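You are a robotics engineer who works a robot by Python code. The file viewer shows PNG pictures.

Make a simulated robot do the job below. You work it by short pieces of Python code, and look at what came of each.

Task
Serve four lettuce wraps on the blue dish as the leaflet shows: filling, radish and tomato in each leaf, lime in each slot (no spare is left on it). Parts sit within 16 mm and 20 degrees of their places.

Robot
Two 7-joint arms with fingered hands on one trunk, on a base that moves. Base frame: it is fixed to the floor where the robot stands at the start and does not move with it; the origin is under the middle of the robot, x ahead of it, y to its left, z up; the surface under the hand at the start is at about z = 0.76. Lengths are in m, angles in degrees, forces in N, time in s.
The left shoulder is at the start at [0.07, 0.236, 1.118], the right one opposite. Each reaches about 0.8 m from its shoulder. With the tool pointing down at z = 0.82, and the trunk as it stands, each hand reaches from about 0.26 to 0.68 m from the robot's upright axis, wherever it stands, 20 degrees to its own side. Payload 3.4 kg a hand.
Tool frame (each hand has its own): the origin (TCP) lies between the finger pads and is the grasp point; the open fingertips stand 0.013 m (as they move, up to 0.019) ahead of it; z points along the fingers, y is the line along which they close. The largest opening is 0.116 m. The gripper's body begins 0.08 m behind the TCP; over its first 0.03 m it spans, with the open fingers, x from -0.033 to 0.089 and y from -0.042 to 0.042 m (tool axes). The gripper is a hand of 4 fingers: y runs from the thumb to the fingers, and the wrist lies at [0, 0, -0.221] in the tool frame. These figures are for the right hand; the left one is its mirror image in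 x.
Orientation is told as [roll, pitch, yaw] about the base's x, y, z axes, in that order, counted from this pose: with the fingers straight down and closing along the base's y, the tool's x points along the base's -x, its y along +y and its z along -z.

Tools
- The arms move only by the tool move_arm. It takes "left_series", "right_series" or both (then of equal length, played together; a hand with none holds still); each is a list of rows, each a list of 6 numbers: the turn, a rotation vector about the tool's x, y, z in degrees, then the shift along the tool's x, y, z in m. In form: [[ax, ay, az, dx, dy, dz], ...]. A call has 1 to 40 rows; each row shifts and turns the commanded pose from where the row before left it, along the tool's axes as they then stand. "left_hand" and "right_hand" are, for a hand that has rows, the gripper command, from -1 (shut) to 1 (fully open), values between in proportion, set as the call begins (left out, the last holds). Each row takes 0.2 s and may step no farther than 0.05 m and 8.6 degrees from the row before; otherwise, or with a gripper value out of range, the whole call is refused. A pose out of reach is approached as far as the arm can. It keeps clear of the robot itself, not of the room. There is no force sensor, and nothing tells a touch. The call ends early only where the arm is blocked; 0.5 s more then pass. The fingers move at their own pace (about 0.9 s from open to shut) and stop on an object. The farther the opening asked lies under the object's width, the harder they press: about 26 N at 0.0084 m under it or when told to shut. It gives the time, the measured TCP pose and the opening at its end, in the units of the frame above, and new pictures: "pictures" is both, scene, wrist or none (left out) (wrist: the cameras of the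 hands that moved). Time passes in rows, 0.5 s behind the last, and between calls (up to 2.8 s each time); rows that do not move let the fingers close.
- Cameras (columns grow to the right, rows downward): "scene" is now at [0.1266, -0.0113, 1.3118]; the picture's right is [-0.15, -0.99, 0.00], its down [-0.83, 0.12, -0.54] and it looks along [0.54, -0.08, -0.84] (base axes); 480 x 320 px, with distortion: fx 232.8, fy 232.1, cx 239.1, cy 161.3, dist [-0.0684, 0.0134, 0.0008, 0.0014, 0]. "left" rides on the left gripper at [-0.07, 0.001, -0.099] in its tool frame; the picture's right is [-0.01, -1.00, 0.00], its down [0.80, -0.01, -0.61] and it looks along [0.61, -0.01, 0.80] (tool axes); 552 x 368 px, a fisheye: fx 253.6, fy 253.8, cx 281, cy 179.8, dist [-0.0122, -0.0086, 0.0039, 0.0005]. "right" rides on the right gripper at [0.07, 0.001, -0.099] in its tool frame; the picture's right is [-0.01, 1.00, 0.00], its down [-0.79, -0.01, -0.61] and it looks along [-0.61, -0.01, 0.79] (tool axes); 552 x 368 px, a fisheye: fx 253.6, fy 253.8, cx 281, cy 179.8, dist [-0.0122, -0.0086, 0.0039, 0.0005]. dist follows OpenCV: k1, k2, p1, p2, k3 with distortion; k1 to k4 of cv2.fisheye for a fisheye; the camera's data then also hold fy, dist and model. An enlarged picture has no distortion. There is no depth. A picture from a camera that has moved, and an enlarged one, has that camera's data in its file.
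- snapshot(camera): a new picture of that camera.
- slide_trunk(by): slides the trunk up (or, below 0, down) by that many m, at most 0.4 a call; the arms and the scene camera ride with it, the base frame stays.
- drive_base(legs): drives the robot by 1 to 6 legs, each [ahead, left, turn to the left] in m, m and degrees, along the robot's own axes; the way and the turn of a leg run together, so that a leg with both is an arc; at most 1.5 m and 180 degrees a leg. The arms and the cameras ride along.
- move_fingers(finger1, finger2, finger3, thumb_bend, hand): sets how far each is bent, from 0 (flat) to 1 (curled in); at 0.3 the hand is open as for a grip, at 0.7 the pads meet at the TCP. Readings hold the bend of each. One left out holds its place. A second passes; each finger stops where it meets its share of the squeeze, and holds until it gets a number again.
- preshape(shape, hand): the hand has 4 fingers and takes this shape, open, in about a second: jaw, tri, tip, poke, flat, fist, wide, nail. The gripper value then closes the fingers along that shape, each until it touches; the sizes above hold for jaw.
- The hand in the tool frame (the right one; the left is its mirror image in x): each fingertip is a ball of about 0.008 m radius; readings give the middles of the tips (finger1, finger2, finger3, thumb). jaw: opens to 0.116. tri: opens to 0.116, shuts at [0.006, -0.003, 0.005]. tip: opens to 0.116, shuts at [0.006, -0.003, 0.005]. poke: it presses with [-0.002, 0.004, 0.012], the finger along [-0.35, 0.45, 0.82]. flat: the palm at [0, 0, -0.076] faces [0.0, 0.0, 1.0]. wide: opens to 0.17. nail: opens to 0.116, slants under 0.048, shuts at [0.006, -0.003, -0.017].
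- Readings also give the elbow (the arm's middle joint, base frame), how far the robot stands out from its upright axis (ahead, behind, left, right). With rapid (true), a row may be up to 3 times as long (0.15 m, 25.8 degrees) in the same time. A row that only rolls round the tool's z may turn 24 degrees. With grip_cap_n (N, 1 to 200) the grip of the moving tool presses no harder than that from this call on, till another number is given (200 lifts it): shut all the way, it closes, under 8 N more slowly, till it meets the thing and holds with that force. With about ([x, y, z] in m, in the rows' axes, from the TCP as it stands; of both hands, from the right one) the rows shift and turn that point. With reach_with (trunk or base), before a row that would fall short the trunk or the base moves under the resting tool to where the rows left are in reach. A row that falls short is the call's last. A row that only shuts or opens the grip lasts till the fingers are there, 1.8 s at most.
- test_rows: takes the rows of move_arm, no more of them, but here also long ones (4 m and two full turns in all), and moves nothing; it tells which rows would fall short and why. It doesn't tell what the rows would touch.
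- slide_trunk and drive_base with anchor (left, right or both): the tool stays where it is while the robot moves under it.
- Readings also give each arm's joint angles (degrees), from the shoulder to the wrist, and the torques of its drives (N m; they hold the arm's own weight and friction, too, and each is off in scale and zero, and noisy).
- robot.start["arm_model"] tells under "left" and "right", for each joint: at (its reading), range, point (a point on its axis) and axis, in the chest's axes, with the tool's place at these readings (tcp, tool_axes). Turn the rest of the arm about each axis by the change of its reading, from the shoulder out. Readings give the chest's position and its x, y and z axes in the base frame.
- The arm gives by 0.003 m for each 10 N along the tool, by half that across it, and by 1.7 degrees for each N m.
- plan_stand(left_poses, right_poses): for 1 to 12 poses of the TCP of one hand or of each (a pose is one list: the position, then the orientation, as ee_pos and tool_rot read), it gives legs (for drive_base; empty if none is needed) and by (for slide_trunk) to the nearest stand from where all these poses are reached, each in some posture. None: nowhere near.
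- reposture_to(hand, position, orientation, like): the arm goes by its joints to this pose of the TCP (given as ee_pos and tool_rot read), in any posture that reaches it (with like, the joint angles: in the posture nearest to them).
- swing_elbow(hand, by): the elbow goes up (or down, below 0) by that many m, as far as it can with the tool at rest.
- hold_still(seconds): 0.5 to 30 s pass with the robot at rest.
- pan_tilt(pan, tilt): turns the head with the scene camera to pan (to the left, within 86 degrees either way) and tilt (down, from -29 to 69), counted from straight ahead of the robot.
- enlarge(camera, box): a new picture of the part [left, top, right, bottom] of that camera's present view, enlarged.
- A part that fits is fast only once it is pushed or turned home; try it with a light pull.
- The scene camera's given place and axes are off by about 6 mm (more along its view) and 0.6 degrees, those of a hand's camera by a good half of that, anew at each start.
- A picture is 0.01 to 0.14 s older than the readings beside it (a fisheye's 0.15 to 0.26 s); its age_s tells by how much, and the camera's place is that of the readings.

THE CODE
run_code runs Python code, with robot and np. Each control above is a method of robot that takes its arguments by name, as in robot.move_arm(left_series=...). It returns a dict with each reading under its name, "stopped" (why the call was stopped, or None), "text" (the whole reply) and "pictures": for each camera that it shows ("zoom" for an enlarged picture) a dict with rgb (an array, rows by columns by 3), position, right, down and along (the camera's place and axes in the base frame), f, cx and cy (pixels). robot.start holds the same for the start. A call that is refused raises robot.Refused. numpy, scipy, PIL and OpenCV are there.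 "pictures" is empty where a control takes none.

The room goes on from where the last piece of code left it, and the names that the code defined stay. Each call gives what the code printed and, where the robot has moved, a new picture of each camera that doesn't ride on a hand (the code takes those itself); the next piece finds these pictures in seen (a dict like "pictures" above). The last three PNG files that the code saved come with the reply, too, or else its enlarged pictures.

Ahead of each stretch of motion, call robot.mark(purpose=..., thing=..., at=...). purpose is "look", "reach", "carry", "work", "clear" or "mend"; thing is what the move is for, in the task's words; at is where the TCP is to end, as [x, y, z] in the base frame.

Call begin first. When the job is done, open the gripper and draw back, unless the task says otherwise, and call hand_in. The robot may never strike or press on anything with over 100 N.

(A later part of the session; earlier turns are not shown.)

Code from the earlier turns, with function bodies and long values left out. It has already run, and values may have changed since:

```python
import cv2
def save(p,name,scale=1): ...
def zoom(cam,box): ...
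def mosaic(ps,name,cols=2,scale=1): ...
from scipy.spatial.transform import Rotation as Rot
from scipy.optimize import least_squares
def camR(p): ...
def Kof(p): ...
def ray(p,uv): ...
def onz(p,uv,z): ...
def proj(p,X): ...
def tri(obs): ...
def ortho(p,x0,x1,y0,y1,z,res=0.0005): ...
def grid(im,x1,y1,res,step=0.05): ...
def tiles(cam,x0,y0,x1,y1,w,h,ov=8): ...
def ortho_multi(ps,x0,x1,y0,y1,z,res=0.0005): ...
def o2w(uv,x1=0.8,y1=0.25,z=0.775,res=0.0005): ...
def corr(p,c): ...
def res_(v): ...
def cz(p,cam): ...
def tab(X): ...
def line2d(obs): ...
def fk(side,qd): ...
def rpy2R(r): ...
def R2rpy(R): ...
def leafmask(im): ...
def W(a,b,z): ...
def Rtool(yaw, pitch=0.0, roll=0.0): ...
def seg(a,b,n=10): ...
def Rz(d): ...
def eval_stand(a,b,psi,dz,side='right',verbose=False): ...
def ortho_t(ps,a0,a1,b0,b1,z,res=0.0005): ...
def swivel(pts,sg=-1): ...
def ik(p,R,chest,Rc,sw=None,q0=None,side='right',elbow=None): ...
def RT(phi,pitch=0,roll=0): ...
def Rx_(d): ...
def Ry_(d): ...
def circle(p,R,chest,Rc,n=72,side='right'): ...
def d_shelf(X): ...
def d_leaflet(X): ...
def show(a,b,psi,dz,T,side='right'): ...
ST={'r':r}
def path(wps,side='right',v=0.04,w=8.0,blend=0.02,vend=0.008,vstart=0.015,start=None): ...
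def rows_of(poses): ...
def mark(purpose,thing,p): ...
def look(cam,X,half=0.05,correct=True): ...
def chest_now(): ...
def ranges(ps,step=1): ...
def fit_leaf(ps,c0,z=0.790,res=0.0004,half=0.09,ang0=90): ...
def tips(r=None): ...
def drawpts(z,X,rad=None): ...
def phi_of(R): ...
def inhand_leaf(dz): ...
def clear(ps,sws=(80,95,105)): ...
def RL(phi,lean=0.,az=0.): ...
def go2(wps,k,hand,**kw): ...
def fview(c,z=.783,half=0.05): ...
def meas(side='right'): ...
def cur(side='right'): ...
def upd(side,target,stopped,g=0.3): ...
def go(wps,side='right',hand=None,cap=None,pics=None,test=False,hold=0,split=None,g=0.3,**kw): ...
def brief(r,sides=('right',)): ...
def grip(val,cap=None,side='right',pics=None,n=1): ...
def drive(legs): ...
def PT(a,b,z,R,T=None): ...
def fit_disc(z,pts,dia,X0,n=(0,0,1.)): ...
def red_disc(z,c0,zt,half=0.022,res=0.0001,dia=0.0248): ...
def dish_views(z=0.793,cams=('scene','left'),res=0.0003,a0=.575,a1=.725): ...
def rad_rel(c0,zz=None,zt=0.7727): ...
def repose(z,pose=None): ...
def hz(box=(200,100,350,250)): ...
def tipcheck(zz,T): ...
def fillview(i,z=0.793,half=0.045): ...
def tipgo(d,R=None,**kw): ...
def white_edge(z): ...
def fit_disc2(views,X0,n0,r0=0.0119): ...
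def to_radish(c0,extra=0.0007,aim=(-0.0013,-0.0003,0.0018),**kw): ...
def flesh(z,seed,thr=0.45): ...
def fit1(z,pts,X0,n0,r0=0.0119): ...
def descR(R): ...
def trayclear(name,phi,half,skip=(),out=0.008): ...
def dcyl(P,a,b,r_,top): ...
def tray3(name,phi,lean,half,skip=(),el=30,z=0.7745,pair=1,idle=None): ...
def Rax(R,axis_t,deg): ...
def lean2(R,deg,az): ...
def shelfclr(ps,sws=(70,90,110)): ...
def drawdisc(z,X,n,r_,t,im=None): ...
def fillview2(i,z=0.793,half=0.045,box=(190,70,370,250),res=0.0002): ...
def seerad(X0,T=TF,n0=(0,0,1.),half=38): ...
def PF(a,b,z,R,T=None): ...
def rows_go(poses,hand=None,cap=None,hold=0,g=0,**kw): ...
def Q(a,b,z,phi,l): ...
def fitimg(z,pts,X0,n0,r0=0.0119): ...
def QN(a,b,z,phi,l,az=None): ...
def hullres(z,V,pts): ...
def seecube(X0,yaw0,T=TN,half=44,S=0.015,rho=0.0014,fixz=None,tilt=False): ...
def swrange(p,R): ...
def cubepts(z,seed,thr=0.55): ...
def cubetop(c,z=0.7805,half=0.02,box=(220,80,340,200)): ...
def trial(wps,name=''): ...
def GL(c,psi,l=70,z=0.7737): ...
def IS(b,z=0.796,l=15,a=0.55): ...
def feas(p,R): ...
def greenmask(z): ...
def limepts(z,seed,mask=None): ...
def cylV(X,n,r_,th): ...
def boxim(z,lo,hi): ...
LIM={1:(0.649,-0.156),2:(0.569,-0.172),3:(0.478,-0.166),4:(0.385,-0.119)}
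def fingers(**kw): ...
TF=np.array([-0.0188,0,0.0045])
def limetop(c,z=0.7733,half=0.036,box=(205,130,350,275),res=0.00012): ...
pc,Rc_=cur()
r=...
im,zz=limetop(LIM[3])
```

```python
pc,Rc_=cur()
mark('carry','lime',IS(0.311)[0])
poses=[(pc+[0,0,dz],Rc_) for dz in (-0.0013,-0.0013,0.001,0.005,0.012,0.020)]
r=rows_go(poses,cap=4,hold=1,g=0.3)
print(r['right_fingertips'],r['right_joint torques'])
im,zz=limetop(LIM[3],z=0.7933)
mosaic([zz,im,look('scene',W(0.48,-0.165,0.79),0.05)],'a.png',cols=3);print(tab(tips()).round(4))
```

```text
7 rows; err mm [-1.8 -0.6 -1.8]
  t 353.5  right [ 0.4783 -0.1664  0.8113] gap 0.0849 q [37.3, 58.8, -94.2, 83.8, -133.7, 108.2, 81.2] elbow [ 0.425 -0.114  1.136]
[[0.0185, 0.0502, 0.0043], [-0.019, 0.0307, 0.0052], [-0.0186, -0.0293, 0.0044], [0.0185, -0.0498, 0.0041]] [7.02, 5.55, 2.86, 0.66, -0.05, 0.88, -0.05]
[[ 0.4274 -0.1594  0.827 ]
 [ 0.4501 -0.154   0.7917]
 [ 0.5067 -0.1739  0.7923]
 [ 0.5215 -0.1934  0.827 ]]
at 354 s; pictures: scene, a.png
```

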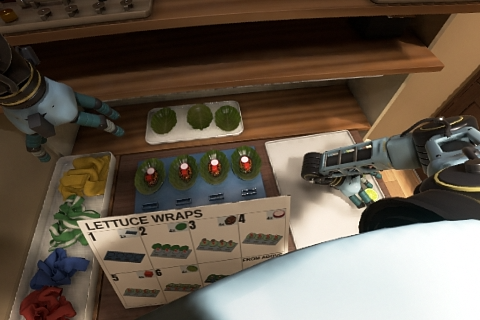

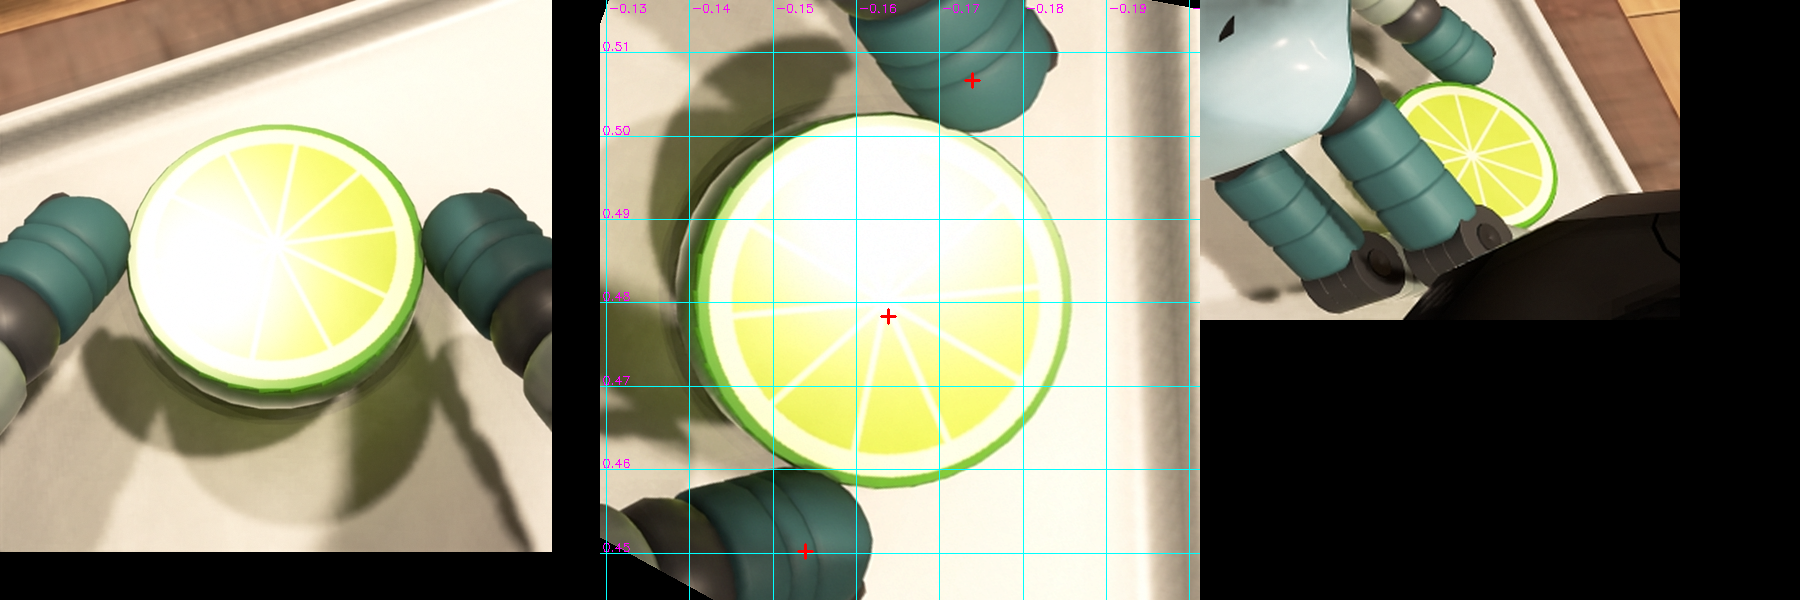

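```python
from scipy.ndimage import map_coordinates
def ringpts(z,X,n,r_lo,r_hi,sign,thr=25):
    f=cv2.GaussianBlur(np.asarray(z['rgb']).astype(np.float32),(0,0),1.0);B=np.log(f[...,2]+12)*100
    u=np.cross(n,[0.9,0.3,0.1]);u/=np.linalg.norm(u);v=np.cross(n,u);rs=np.arange(r_lo,r_hi,0.00005);P=[]
    for a in np.radians(np.arange(0,360,4)):
        uv=proj(z,X+rs[:,None]*(np.cos(a)*u+np.sin(a)*v))
        if uv.min()<2 or uv.max()>548: continue
        s_=map_coordinates(B,[uv[:,1],uv[:,0]],order=1);g=sign*(s_[10:]-s_[:-10]);k=np.argmax(g)
        if g[k]>thr and 0<k<len(g)-1: P.append(uv[k+5])
    return np.array(P)
RPITH=0.0215
def seelime(X0=None,n0=None,box=(205,130,350,275),quiet=False):
    import io,contextlib
    p,R=meas();zz=hz(box)
    X=p+R@LH['c'] if X0 is None else X0;n=R@LH['n'] if n0 is None else n0
    a=np.radians(np.arange(0,360,1.))[:,None]
    from scipy.spatial import cKDTree
    for it,wd in enumerate((0.003,0.0018,0.001)):
        pts=ringpts(zz,X,n,RPITH-wd,RPITH+wd*0.8,-1)
        u=np.cross(n,[0.9,0.3,0.1]);u/=np.linalg.norm(u);v=np.cross(n,u)
        def un(x): Rm=Rot.from_rotvec(x[3]*u+x[4]*v);return x[:3],Rm.apply(n),Rm.apply(u),Rm.apply(v)
        def f(x):
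            X_,n_,u_,v_=un(x);C=proj(zz,X_+RPITH*(np.cos(a)*u_+np.sin(a)*v_));k=cKDTree(C).query(pts)[1]
            t=np.roll(C,-1,0)[k]-np.roll(C,1,0)[k];t/=np.linalg.norm(t,axis=1,keepdims=True);e=pts-C[k];return np.r_[e[:,0]*t[:,1]-e[:,1]*t[:,0],x[3:]*3]
        so=least_squares(f,np.r_[X,0,0],x_scale=[.003]*3+[.2]*2,loss='cauchy',f_scale=1.);X,n,_,_=un(so.x)
    im=drawdisc(zz,X,n,RPITH,[(0,RPITH),(0.0075,0.023)])
    T_=np.array(ST['r']['right_fingertips']);tm=(T_[1]+T_[2])/2;c=R.T@(X-p);nt=R.T@n;d=c-tm;t=tab(n)
    print('face centre',tab(X).round(4),'normal',t.round(3),'| in hand: h %.1f'%(-d@nt*1000),'ahead %.1f'%(d@np.cross(nt,[0,1,0])*1000),'y %.1f'%(d[1]*1000),'angle %.1f'%np.degrees(np.arctan2(nt[0],-nt[2])),'ny %.3f'%nt[1],'pts',len(pts),'res %.2f'%np.median(np.abs(so.fun)))
    LH['c']=c;LH['n']=nt;return X,n,im
LH={'c':TF.copy(),'n':np.array([np.sin(np.radians(69)),0,-np.cos(np.radians(69))])}
X,n,im=seelime(W(0.480,-0.1635,0.792),np.array([0,0,1.]));save({'rgb':im},'a.png')
wp=[PF(0.485,-0.155,0.825,RL(72,62,-108),TF),PF(0.53,0.0,0.845,RL(125,25,-105),TF),PF(0.548,0.18,0.838,RL(172,14,190),TF),IS(0.300,0.832,17),IS(0.311,0.820,19)]
ps=go(wp,test=True,blend=0.012);shelfclr(ps,sws=(70,100,130))
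```

```text
face centre [ 0.4811 -0.163   0.7941] normal [ 0.052 -0.016  0.998] | in hand: h -2.1 ahead -1.8 y -2.2 angle 68.5 ny -0.054 pts 81 res 0.35
22 rows: every row is in reach
sw 70 shelf 0.016 leaflet 0.063 qend [  53.   21.  -78.   70. -105.   85.  -29.] L 0.506
sw 100 shelf 0.016 leaflet 0.096 qend [  72.   20. -109.   70.  -79.   69.  -28.] L 0.506
sw 130 shelf 0.016 leaflet 0.096 qend [  88.   11. -137.   70.  -50.   54.  -36.] L 0.506
at 354 s; pictures: scene, a.png
```

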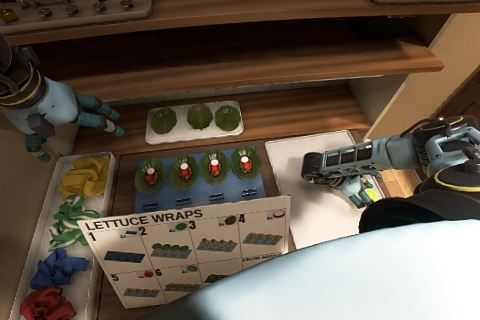

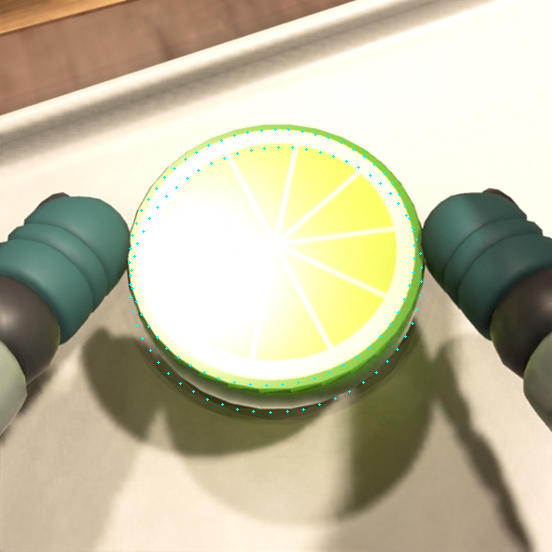

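```python
wp=[PF(0.485,-0.155,0.825,RL(72,62,-108),TF),PF(0.53,0.0,0.845,RL(125,25,-105),TF),PF(0.548,0.18,0.838,RL(172,14,190),TF),IS(0.300,0.832,17,0.552),IS(0.311,0.820,19,0.553)]
r=go(wp,blend=0.012,vstart=0.008,hold=1,cap=3)
X,n,im=seelime()
zz=hz((190,110,370,290))
mosaic([im,zz,look('scene',W(0.55,0.311,0.80),0.06)],'a.png',cols=3);print(tab(tips()).round(4),tab(zz['position']))
```

```text
24 rows; err mm [0.5 1.3 1. ] deg [-0.4  0.1  0.1] swivel 75
  t 358.7  right [0.5728 0.3126 0.8191] gap 0.0849 q [56.3, 21.9, -82.7, 70.1, -100.6, 83.0, -27.8] elbow [0.506 0.06  1.124]
face centre [0.5529 0.3129 0.8205] normal [0.967 0.019 0.256] | in hand: h 0.6 ahead 0.1 y -1.3 angle 56.1 ny -0.002 pts 90 res 0.03
[[0.5897 0.2626 0.8093]
 [0.5536 0.2816 0.8206]
 [0.5533 0.3416 0.8208]
 [0.5881 0.3626 0.8088]] [0.6721 0.3118 0.8892]
at 359 s; pictures: scene, a.png
```

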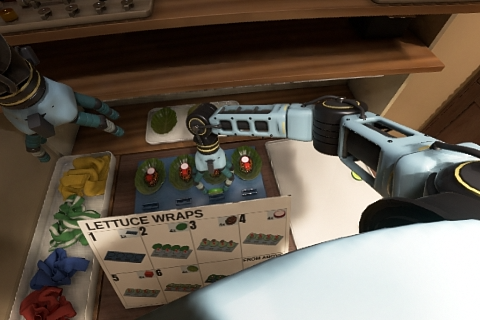

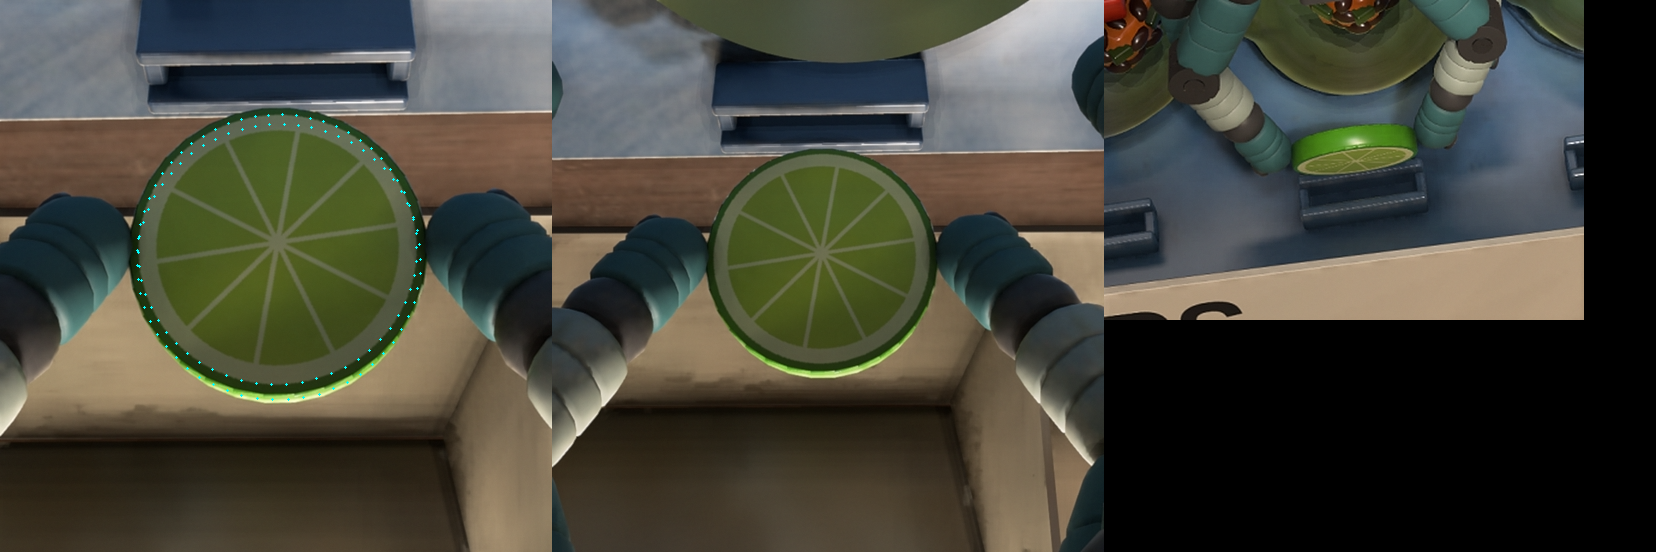

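```python
zs=look('scene',W(0.55,0.311,0.80),0.04);zh=hz((235,120,325,210))
mosaic([cv2.resize(np.array(zs['rgb']).astype(np.uint8),None,fx=1.7,fy=1.7),zh],'a.png')
zz0=hz((205,130,350,275))
for z_ in (0.781,0.784,0.787):
    Q=tab(onz(zz0,np.array([(138,55),(414,52),(139,65),(413,61),(149,103),(407,99),(149,113),(407,109)],float),z_));print(z_,Q[:,0].reshape(4,2).mean(1).round(4),'len',(Q[::2,1]-Q[1::2,1]).round(4),'b',Q[:,1].mean().round(4))
print(tab(zs['position']))
```

```text
0.781 [0.5522 0.5496 0.5387 0.5356] len [0.0496 0.0499 0.0496 0.0504] b 0.3129
0.784 [0.5555 0.553  0.5424 0.5394] len [0.0482 0.0485 0.0482 0.049 ] b 0.3129
0.787 [0.5588 0.5564 0.5461 0.5432] len [0.0468 0.0471 0.0469 0.0476] b 0.3129
[0.2546 0.2817 1.4536]
at 359 s; pictures: a.png
```

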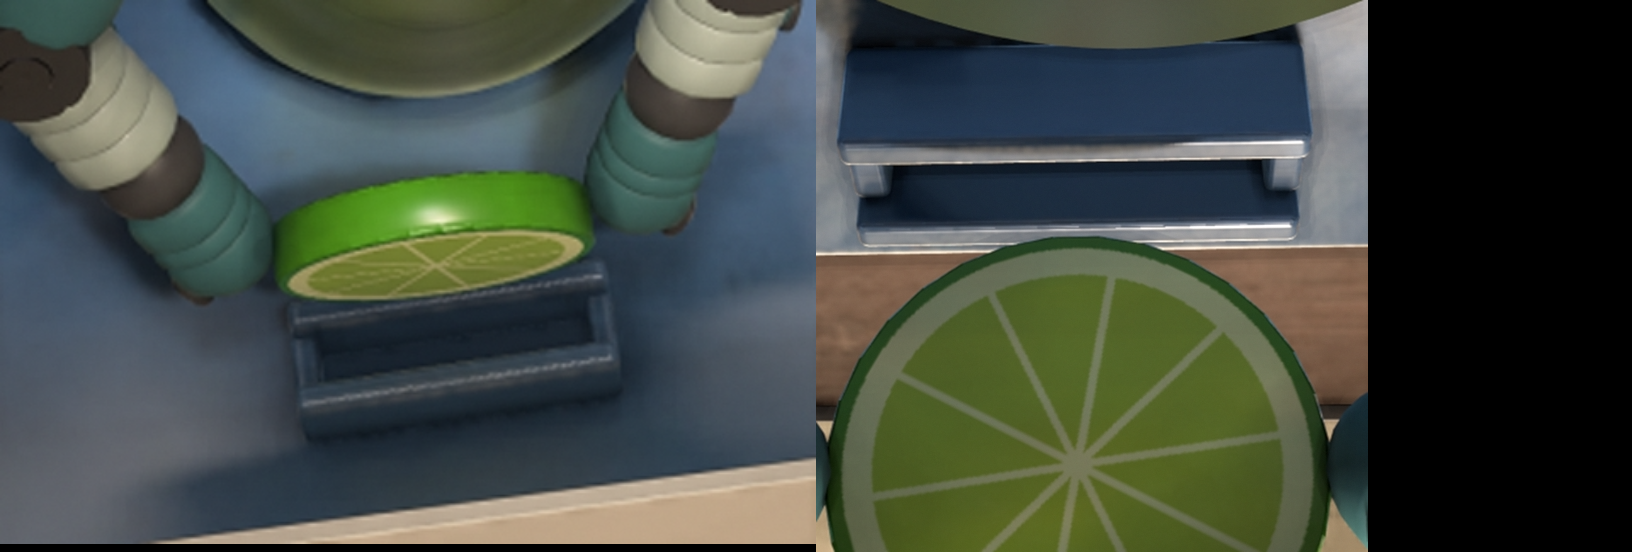

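```python
TH=0.008
ref=X-TH*n;duv=np.array((436,266))/1.7-proj(zs,ref);print('scene offset px',duv)
for nm,us,uh in (('far',(447,291),(276,58.5)),('near',(458,374),(278,106))):
    Xs,e=tri([(zs,np.array(us)/1.7-duv),(zz0,np.array(uh,float))]);print(nm,tab(Xs).round(4),e)
Q=tab(onz(zh,np.array([(28,145),(490,141),(30,165),(488,157),(45,228),(480,221),(45,245),(480,238),(30,55),(488,42)],float),0.7855));print(Q.round(4))
```

```text
scene offset px [20.1702  7.3768]
far [0.5559 0.313  0.7855] [array([ 0.2, -0. ]), array([-0.2,  0. ])]
near [0.5425 0.3127 0.7853] [array([-0.3,  0. ]), array([ 0.5, -0. ])]
[[0.5572 0.3363 0.7855]
 [0.5574 0.2894 0.7855]
 [0.5541 0.3366 0.7855]
 [0.555  0.2894 0.7855]
 [0.5438 0.3363 0.7855]
 [0.5446 0.289  0.7855]
 [0.5409 0.3367 0.7855]
 [0.5417 0.2887 0.7855]
 [0.5698 0.3344 0.7855]
 [0.5712 0.2912 0.7855]]
at 359 s; pictures: none, as the robot has not moved
```

```python
def limecorners(X,n):
    dn=np.cross(n,np.cross(n,[0,0,1.]));dn/=np.linalg.norm(dn);F=X+0.023*dn;N=F-TH*n;t=tab(n)
    print('theta %.1f yaw %.1f'%(np.degrees(np.arcsin(t[2])),np.degrees(np.arctan2(t[1],t[0]))),'far corner',tab(F).round(4),'near corner',tab(N).round(4));return F,N
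def limepose(E,lam,dth=0.,phi=180.8):
    """hand pose that puts the middle of the lime's lower edge at E (table frame); dth: expected further creep"""
    R=RL(phi,lam,phi);Rm=Rot.from_rotvec([0,np.radians(dth),0]);nt=Rm.apply(LH['n']);ct=TF+Rm.apply(LH['c']-TF);n=R@nt
    dn=np.cross(n,np.cross(n,[0,0,1.]));dn/=np.linalg.norm(dn);return (W(*E)-(R@ct-n*TH/2+0.023*dn),R),np.degrees(np.arcsin(n[2]))
limecorners(X,n)
ps_,th=limepose((0.5495,0.3128,0.7878),27,4.);print(th,tab(ps_[0]+ps_[1]@TF));shelfclr([ps_],sws=(75,))
pc,Rc_=cur();p,R=meas();off=(pc-p)*0.5
r=go([(ps_[0]+off,ps_[1])],v=0.006,w=3,vstart=0.005,vend=0.003,hold=1,cap=3,g=0)
X,n,im=seelime();limecorners(X,n)
def slotview(b):
    zs=look('scene',W(0.55,b,0.795),0.035);zh=hz((235,130,325,220))
    mosaic([cv2.resize(np.array(zs['rgb']).astype(np.uint8),None,fx=1.7,fy=1.7),zh,grid(ortho_t([zh],0.53,0.575,b-0.03,b+0.03,0.7854,0.00011),0.575,b+0.03,0.00011,0.005)],'a.png',cols=3);return zs,zh
zs,zh=slotview(0.3128)
```

```text
theta 14.8 yaw 1.1 far corner [0.5588 0.313  0.7983] near corner [0.551  0.3129 0.7962]
10.913759507958668 [0.5498 0.3122 0.8116]
sw 75 shelf 0.018 leaflet 0.060 qend [ 56.  16. -82.  55. -94.  86. -37.] L 0.538
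4 rows; err mm [-0.7  0.4 -0.5] deg [-0.  -0.1  0. ] swivel 74
  t 359.8  right [0.5677 0.3123 0.8062] gap 0.0849 q [55.2, 16.9, -81.3, 57.7, -95.1, 86.1, -36.1] elbow [0.5   0.082 1.117]
face centre [0.5481 0.3127 0.8103] normal [0.991 0.009 0.133] | in hand: h 0.6 ahead 0.1 y -1.3 angle 55.5 ny 0.005 pts 90 res 0.04
theta 7.6 yaw 0.5 far corner [0.5512 0.3127 0.7875] near corner [0.5432 0.3126 0.7864]
at 360 s; pictures: scene
```

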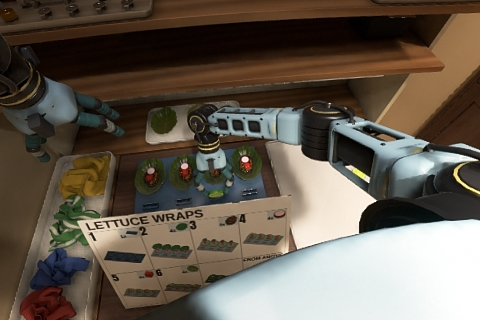

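```python
def slotview(b):
    zs=look('scene',W(0.55,b,0.795),0.035);zh=hz((235,130,325,220))
    o=grid(ortho_t([zh],0.53,0.575,b-0.03,b+0.03,0.7854,0.00011),0.575,b+0.03,0.00011,0.005)
    mosaic([zh,o],'a.png');save(zs,'b.png',2);return zs,zh
zs,zh=slotview(0.3128)
```

```text
at 360 s; pictures: a.png, b.png
```

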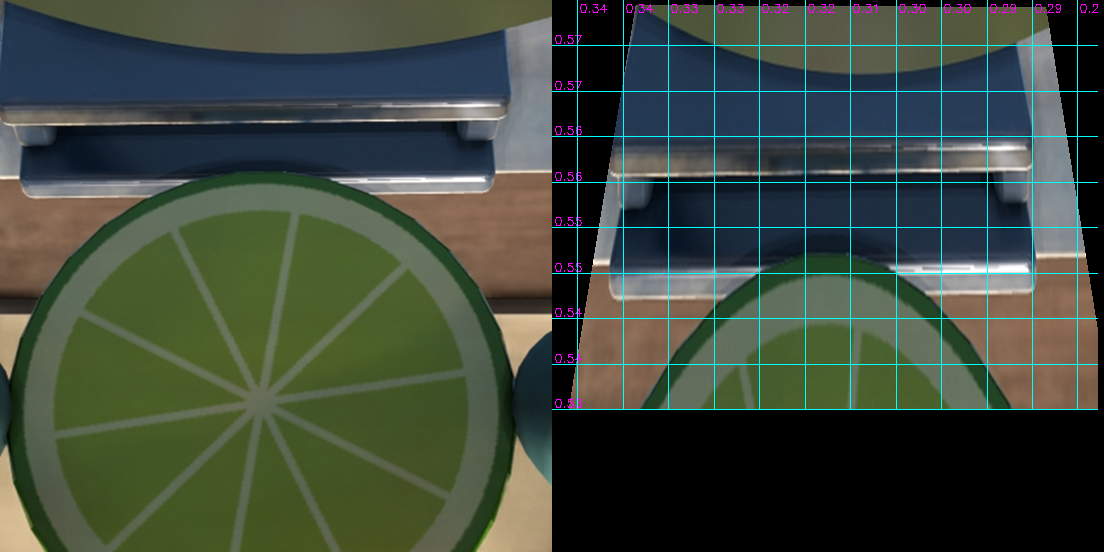

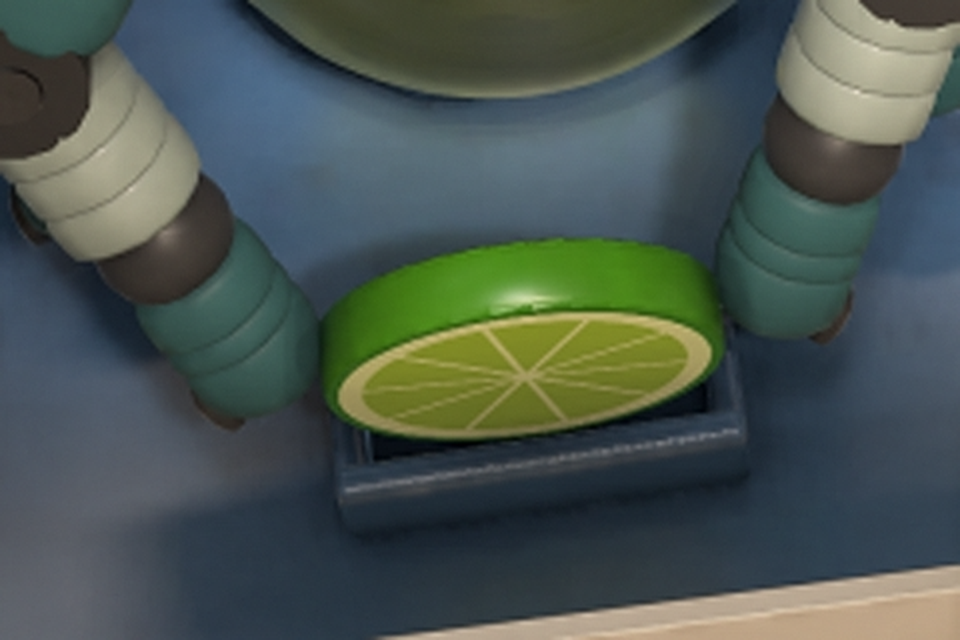

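```python
pc,Rc_=cur()
poses=[(pc+W(0.0018,0,-0.0005),Rc_),(pc+W(0.0021,0,-0.003),Rc_),(pc+W(0.0026,0,-0.0068),Rc_)]
r=rows_go(poses,cap=3,hold=1)
X,n,im=seelime();limecorners(X,n);zs,zh=slotview(0.3128)
```

```text
4 rows; err mm [ 0.9  1.5 -0.5]
  t 360.8  right [0.5718 0.3135 0.7994] gap 0.0849 q [55.1, 15.4, -81.4, 54.7, -95.2, 85.6, -37.6] elbow [0.496 0.09  1.118]
face centre [0.5522 0.3138 0.8034] normal [0.994 0.014 0.108] | in hand: h 0.7 ahead 0.1 y -1.3 angle 57.0 ny 0.000 pts 80 res 0.05
theta 6.2 yaw 0.8 far corner [0.5547 0.3138 0.7805] near corner [0.5468 0.3137 0.7797]
at 361 s; pictures: scene, a.png, b.png
```

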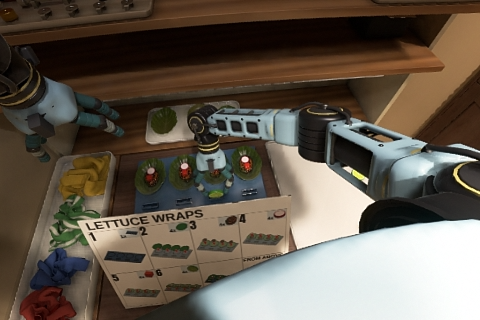

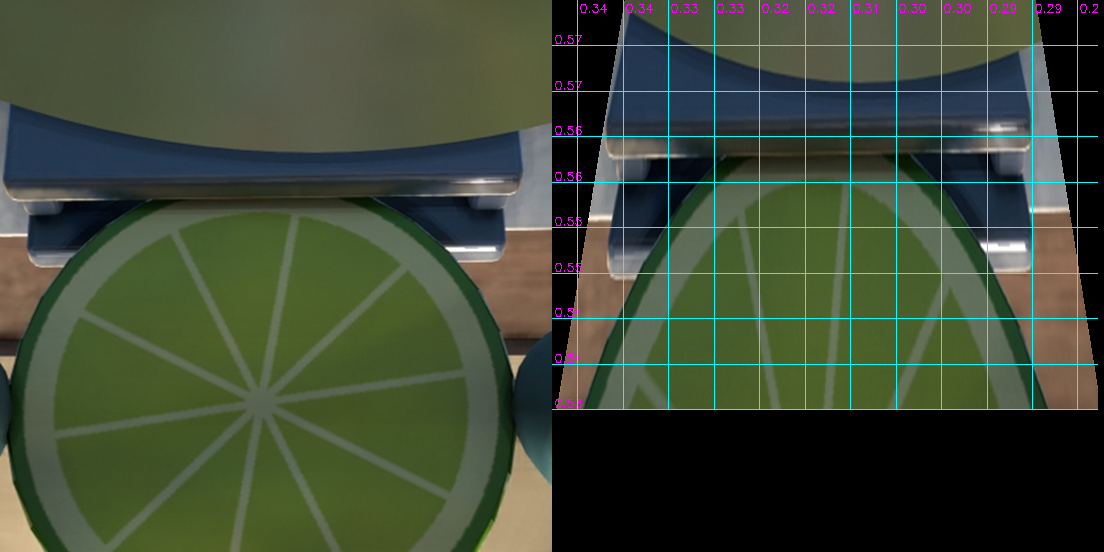

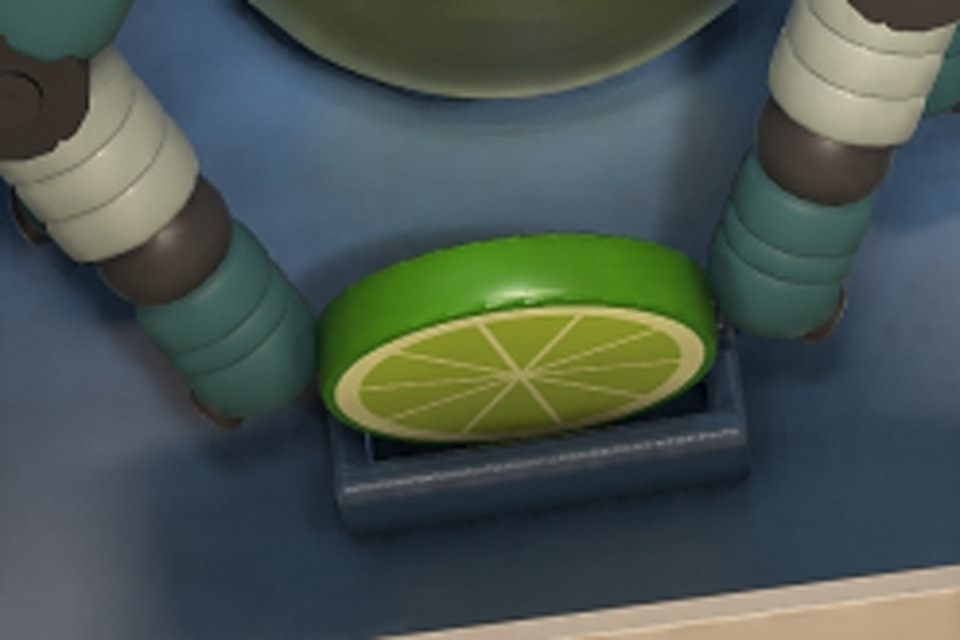

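```python
pc,Rc_=cur();t=tab(pc+Rc_@TF);print(t)
r=go([IS(t[1]-0.0005,t[2]-0.0072,19,t[0]+0.0008)],v=0.004,w=2.7,vstart=0.003,vend=0.002,cap=8,g=0)
print(tab(tips()).round(4),r['right_joint torques'])
X,n,im=seelime(n0=W(1,0,0.05));limecorners(X,n)
mark('clear','lime',cur()[0]+[0,0,0.04])
r=fingers(finger2=0.505,finger3=0.505)
X,n,im=seelime(X,n);limecorners(X,n);zs,zh=slotview(0.3128)
```

```text
[0.5522 0.3117 0.8044]
4 rows; err mm [1.1 1.  0.6] deg [0.  0.3 0. ] swivel 75
  t 362.1  right [0.5733 0.3125 0.796 ] gap 0.0849 q [54.7, 20.1, -83.6, 65.5, -101.0, 80.4, -30.5] elbow [0.5   0.066 1.116]
[[0.59   0.2625 0.7858]
 [0.5549 0.282  0.799 ]
 [0.5539 0.3415 0.798 ]
 [0.5887 0.3625 0.786 ]] [12.25, 0.03, 4.71, 2.23, 0.36, 0.16, -0.01]
face centre [0.5531 0.3122 0.7959] normal [ 1.    -0.003  0.052] | in hand: h 1.4 ahead 2.6 y -0.4 angle 67.7 ny 0.017 pts 60 res 0.12
theta 3.0 yaw -0.2 far corner [0.5543 0.3122 0.7729] near corner [0.5463 0.3122 0.7725]
t 363.0  fingers [0.41, 0.5, 0.5, 0.42] [[0.0185, 0.0502, 0.0043], [-0.0183, 0.0367, 0.0041], [-0.0191, -0.0374, 0.0042], [0.0185, -0.0498, 0.0041]] 0.0849
face centre [0.5539 0.3128 0.7954] normal [ 1.001 -0.001  0.004] | in hand: h 0.3 ahead 2.9 y -0.2 angle 70.4 ny 0.015 pts 59 res 0.04
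theta 0.2 yaw -0.1 far corner [0.554  0.3128 0.7724] near corner [0.546  0.3128 0.7724]
at 363 s; pictures: scene, a.png, b.png
```

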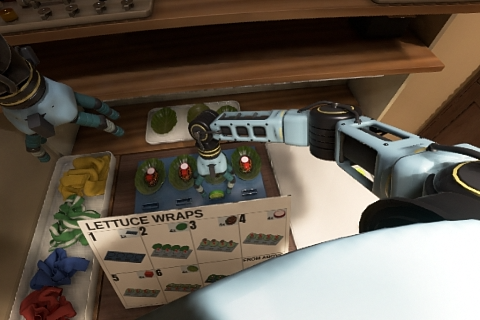

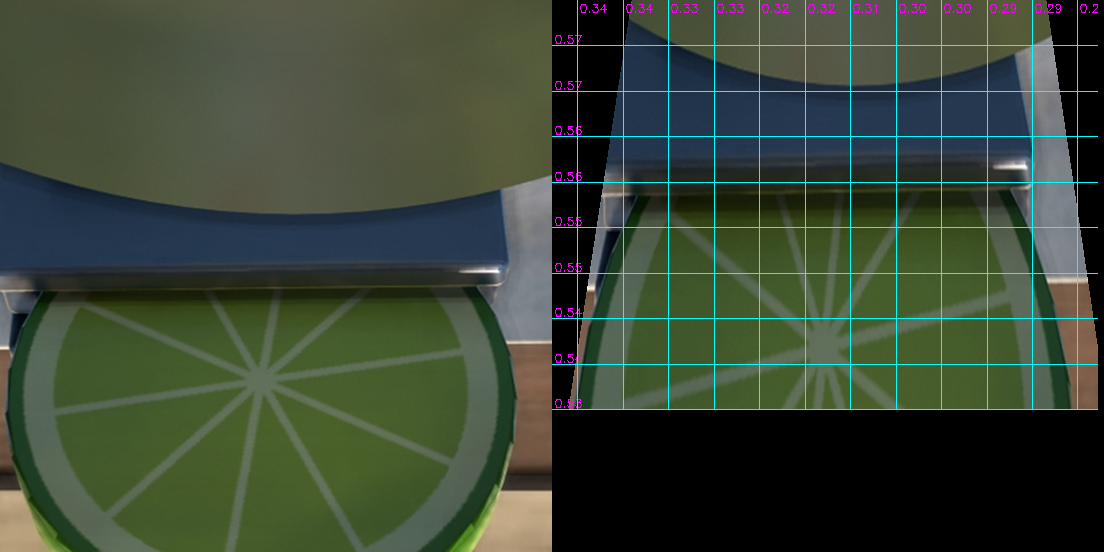

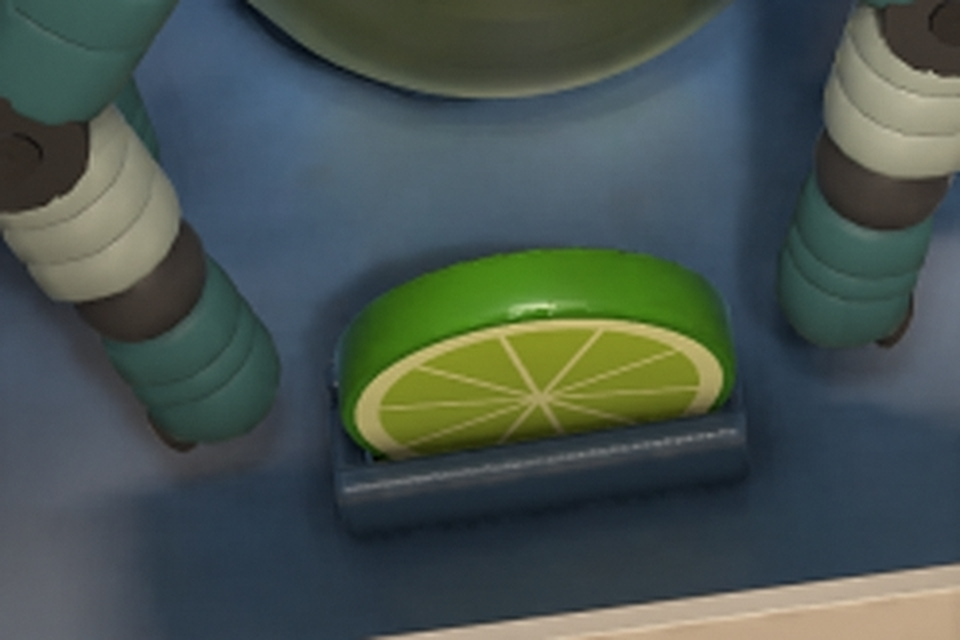

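```python
pc,Rc_=cur();t=tab(pc+Rc_@TF)
LIM[4]=(0.3855,-0.119)
wp=[IS(t[1],0.834,17,t[0]),PF(0.548,0.18,0.84,RL(170,12,195),TF),PF(0.49,0.01,0.84,RL(120,25,-108),TF),PF(0.395,-0.10,0.805,RL(72,64,-110),TF),GL(LIM[4],-110,69,0.785)]
ps=go(wp,test=True,blend=0.012);shelfclr(ps,sws=(80,110,130))
mark('reach','lime',GL(LIM[4],-110,69)[0])
r=go(wp,blend=0.012,vstart=0.006,hold=1,cap=10)
im,zz=limetop(LIM[4])
mosaic([zz,im],'a.png');print(tab(tips()).round(4),r['right_joint torques'])
```

```text
23 rows: every row is in reach
sw 80 shelf 0.015 leaflet 0.036 qend [  -5.   51.  -50.   96. -159.  123.   80.] L 0.428
sw 110 shelf 0.015 leaflet 0.036 qend [  34.   57. -101.   96. -129.  110.  100.] L 0.428
sw 130 shelf 0.015 leaflet 0.036 qend [  58.   50. -133.   96. -113.   98.  107.] L 0.428
24 rows; err mm [ 0.1 -1.6 -1.3] deg [-0.  -0.1 -0.1] swivel 108
  t 368.3  right [ 0.3847 -0.123   0.8029] gap 0.0849 q [30.9, 57.8, -97.7, 96.7, -131.0, 111.3, 99.0] elbow [ 0.413 -0.114  1.12 ]
[[ 0.3339 -0.1157  0.8186]
 [ 0.3512 -0.1078  0.7843]
 [ 0.4209 -0.1331  0.7836]
 [ 0.4279 -0.1499  0.8188]] [4.54, 5.97, 2.34, 2.39, 0.11, 0.71, 0.07]
at 368 s; pictures: scene, a.png
```

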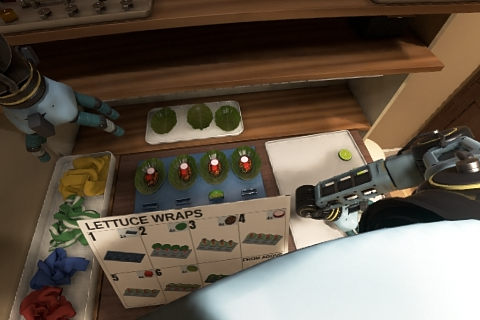

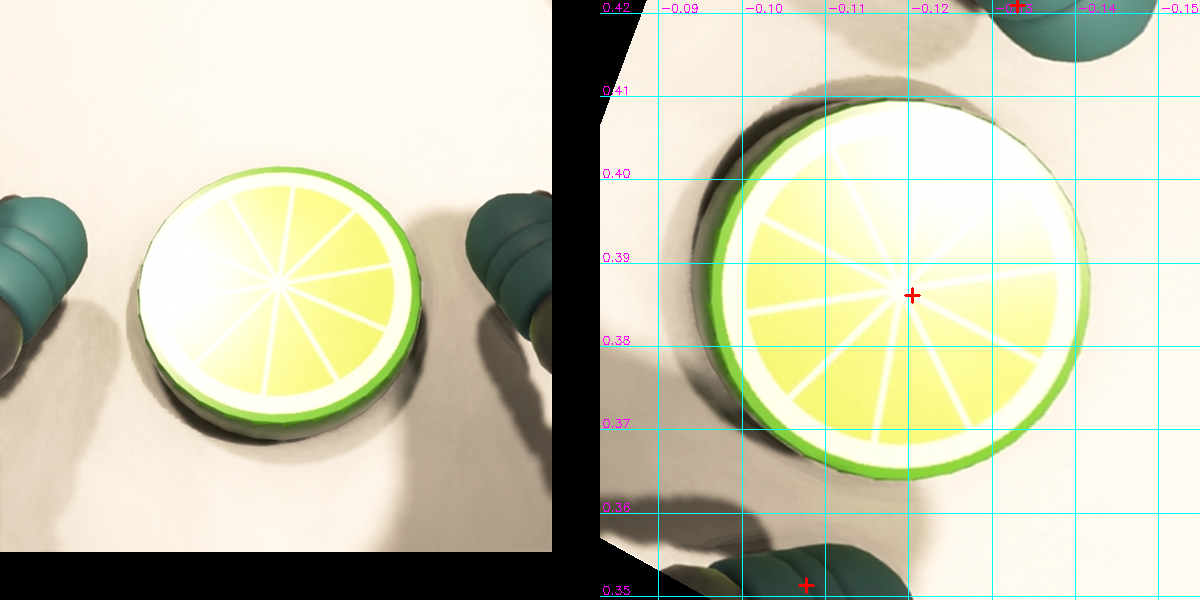

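```python
def pinch_lime(c,zc=0.7742):
    pc,Rc_=cur();p,R=meas();d=W(c[0],c[1],0)-(p+R@TF);d[2]=0;d+=(p-pc)*[0.3,0.3,0]-0.0006*R[:,2]*[1,1,0];tc=pc+Rc_@TF+d;tc[2]=zc
    r=go([(tc-Rc_@TF,Rc_)],v=0.005,vstart=0.004,vend=0.002,cap=10,g=0);print('wrist torque',r['right_joint torques'],tab(tips())[1:3].round(4))
    r=fingers(finger2=0.558,finger3=0.558)
    im,zz=limetop(c);mosaic([zz,im],'a.png');print(tab(tips()).round(4),r['right_joint torques'])
pinch_lime((0.3868,-0.119))
```

```text
3 rows; err mm [-0.4  0.6  1.1] deg [-0.  -0.  -0.1] swivel 108
  t 369.5  right [ 0.3857 -0.1195  0.7945] gap 0.0849 q [30.4, 56.0, -97.7, 94.2, -131.1, 110.4, 98.7] elbow [ 0.41  -0.11   1.112]
wrist torque [5.27, 5.82, 1.82, 2.24, 0.15, 0.73, 0.09] [[ 0.3522 -0.1043  0.7759]
 [ 0.4218 -0.1296  0.7752]]
t 370.3  fingers [0.41, 0.54, 0.55, 0.42] [[0.0185, 0.0502, 0.0043], [-0.0193, 0.031, 0.0036], [-0.0194, -0.0298, 0.0059], [0.0185, -0.0498, 0.0041]] 0.0849
[[ 0.335  -0.1122  0.8102]
 [ 0.3579 -0.1055  0.7752]
 [ 0.4143 -0.1284  0.7743]
 [ 0.429  -0.1464  0.8103]] [4.72, 5.48, 1.99, 2.1, 0.19, 0.77, 0.02]
at 370 s; pictures: scene, a.png
```

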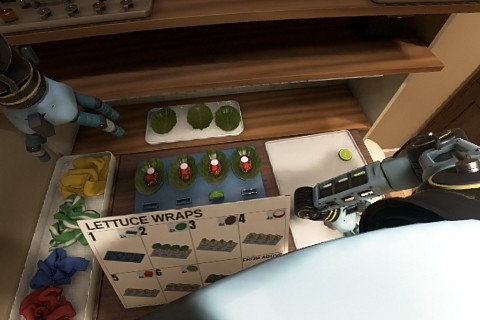

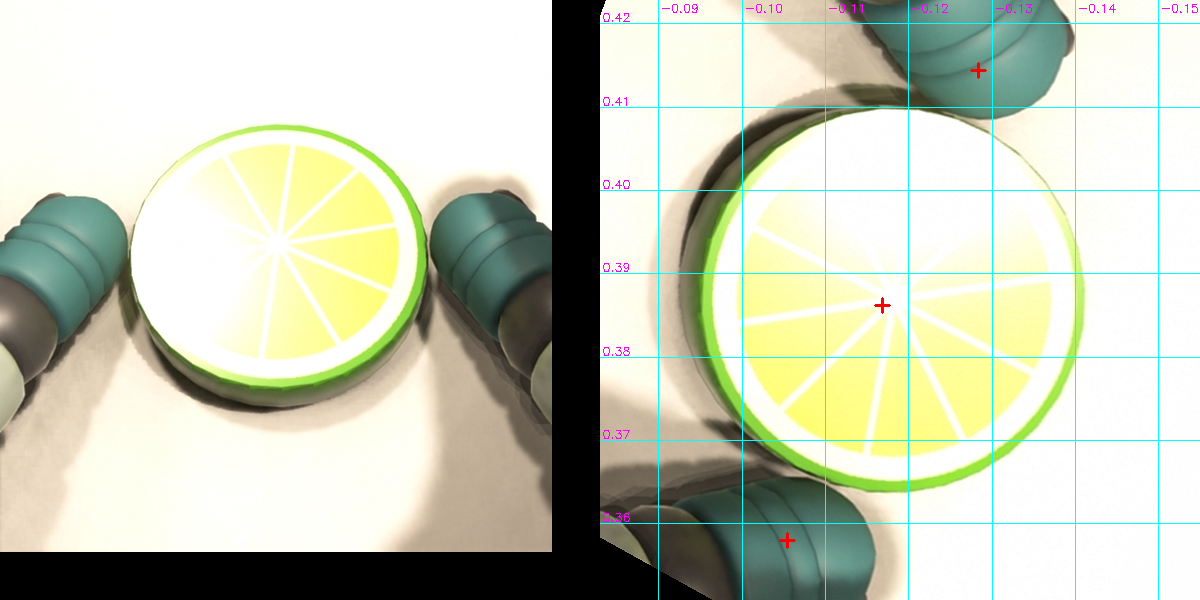

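```python
im,zz=limetop((0.3868,-0.119));mosaic([zz,im],'a.png')
```

```text
at 370 s; pictures: a.png
```

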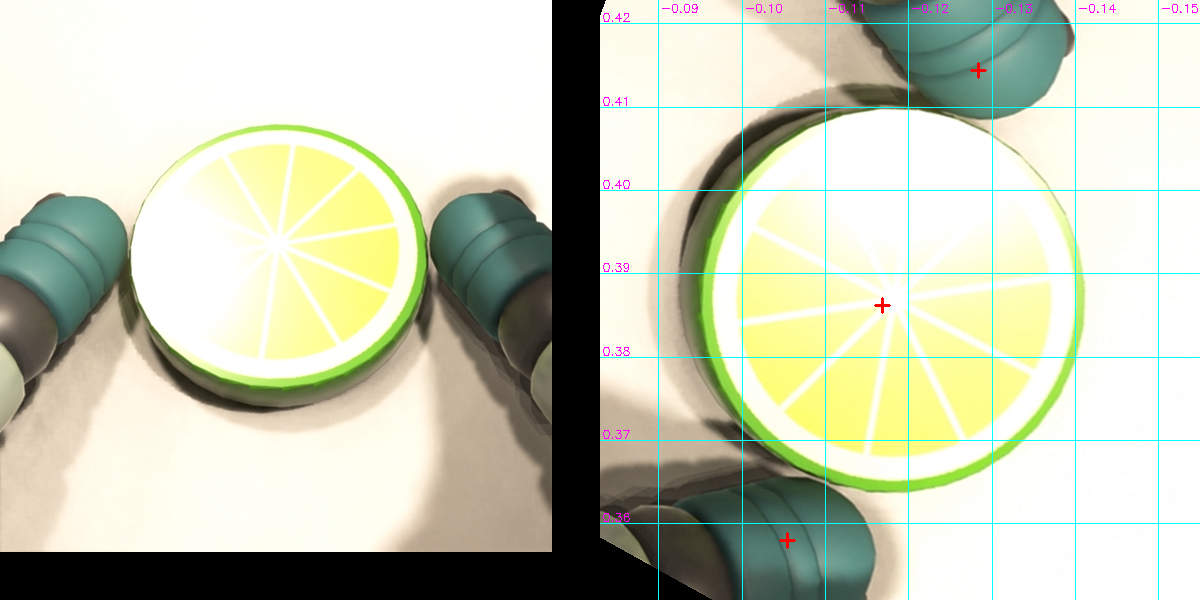

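```python
def lift_lime(b,press=0.0018):
    pc,Rc_=cur()
    mark('carry','lime',IS(b)[0])
    poses=[(pc+[0,0,dz],Rc_) for dz in (-press/2,-press,-press,0.001,0.005,0.012,0.020)]
    r=rows_go(poses,cap=5,hold=1,g=0.3);print(r['right_fingertips'],r['right_joint torques'])
    LH.update(c=TF.copy(),n=np.array([np.sin(np.radians(69)),0,-np.cos(np.radians(69))]))
    X,n,im=seelime();save({'rgb':im},'a.png')
lift_lime(0.2085)
```

```text
8 rows; err mm [-1.4  0.7  1.1]
  t 372.2  right [ 0.3847 -0.1194  0.8145] gap 0.0849 q [31.4, 59.2, -97.2, 99.6, -130.6, 112.7, 99.5] elbow [ 0.409 -0.121  1.124]
[[0.0185, 0.0502, 0.0043], [-0.0191, 0.0295, 0.0047], [-0.0187, -0.0301, 0.0037], [0.0185, -0.0498, 0.0041]] [5.54, 5.9, 2.12, 2.02, 0.24, 0.9, 0.02]
face centre [ 0.387  -0.1165  0.7972] normal [ 0.03  -0.023  0.999] | in hand: h -1.9 ahead -0.6 y -0.9 angle 69.6 ny -0.038 pts 83 res 0.35
at 372 s; pictures: scene, a.png
```

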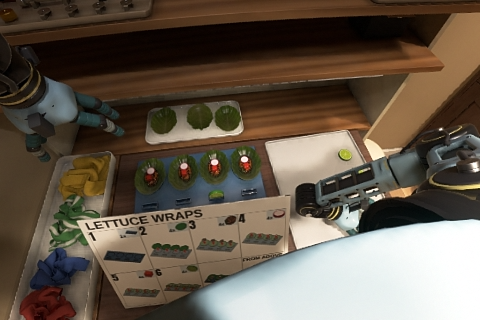

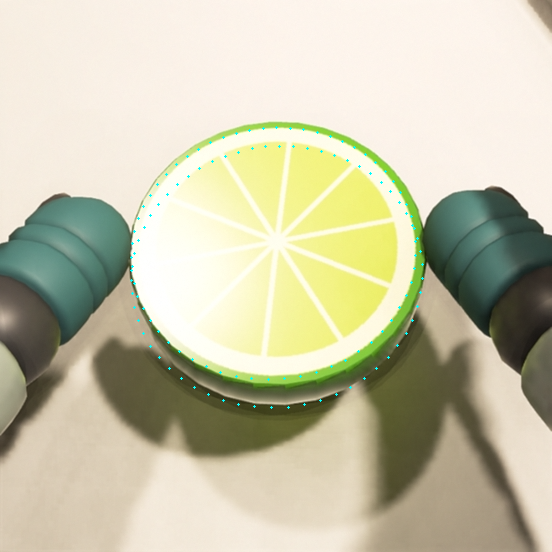

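```python
wp=[PF(0.40,-0.105,0.822,RL(73,60,-108),TF),PF(0.50,0.01,0.842,RL(125,25,-108),TF),PF(0.545,0.15,0.834,RL(172,16,190),TF),IS(0.203,0.826,21,0.552),IS(0.209,0.816,23,0.553)]
ps=go(wp,test=True,blend=0.012);shelfclr(ps,sws=(70,100))
r=go(wp,blend=0.012,vstart=0.008,hold=1,cap=5)
X,n,im=seelime();limecorners(X,n);zs,zh=slotview(0.209)
```

```text
21 rows: every row is in reach
sw 70 shelf 0.010 leaflet 0.038 qend [  44.   36.  -68.   78. -106.   90.  -38.] L 0.485
sw 100 shelf 0.010 leaflet 0.038 qend [  69.   37. -105.   78.  -81.   72.  -37.] L 0.485
22 rows; err mm [0.4 1.1 0.9] deg [ 0.3 -0.  -0. ] swivel 83
  t 377.5  right [0.5725 0.2103 0.8137] gap 0.0849 q [54.1, 38.6, -82.9, 79.1, -95.6, 82.4, -36.0] elbow [ 0.49  -0.019  1.135]
face centre [0.5517 0.2121 0.8153] normal [0.991 0.004 0.136] | in hand: h 1.6 ahead 1.0 y -1.6 angle 59.2 ny 0.009 pts 90 res 0.04
theta 7.8 yaw 0.2 far corner [0.5549 0.2121 0.7925] near corner [0.5469 0.2121 0.7915]
at 378 s; pictures: scene, a.png, b.png
```

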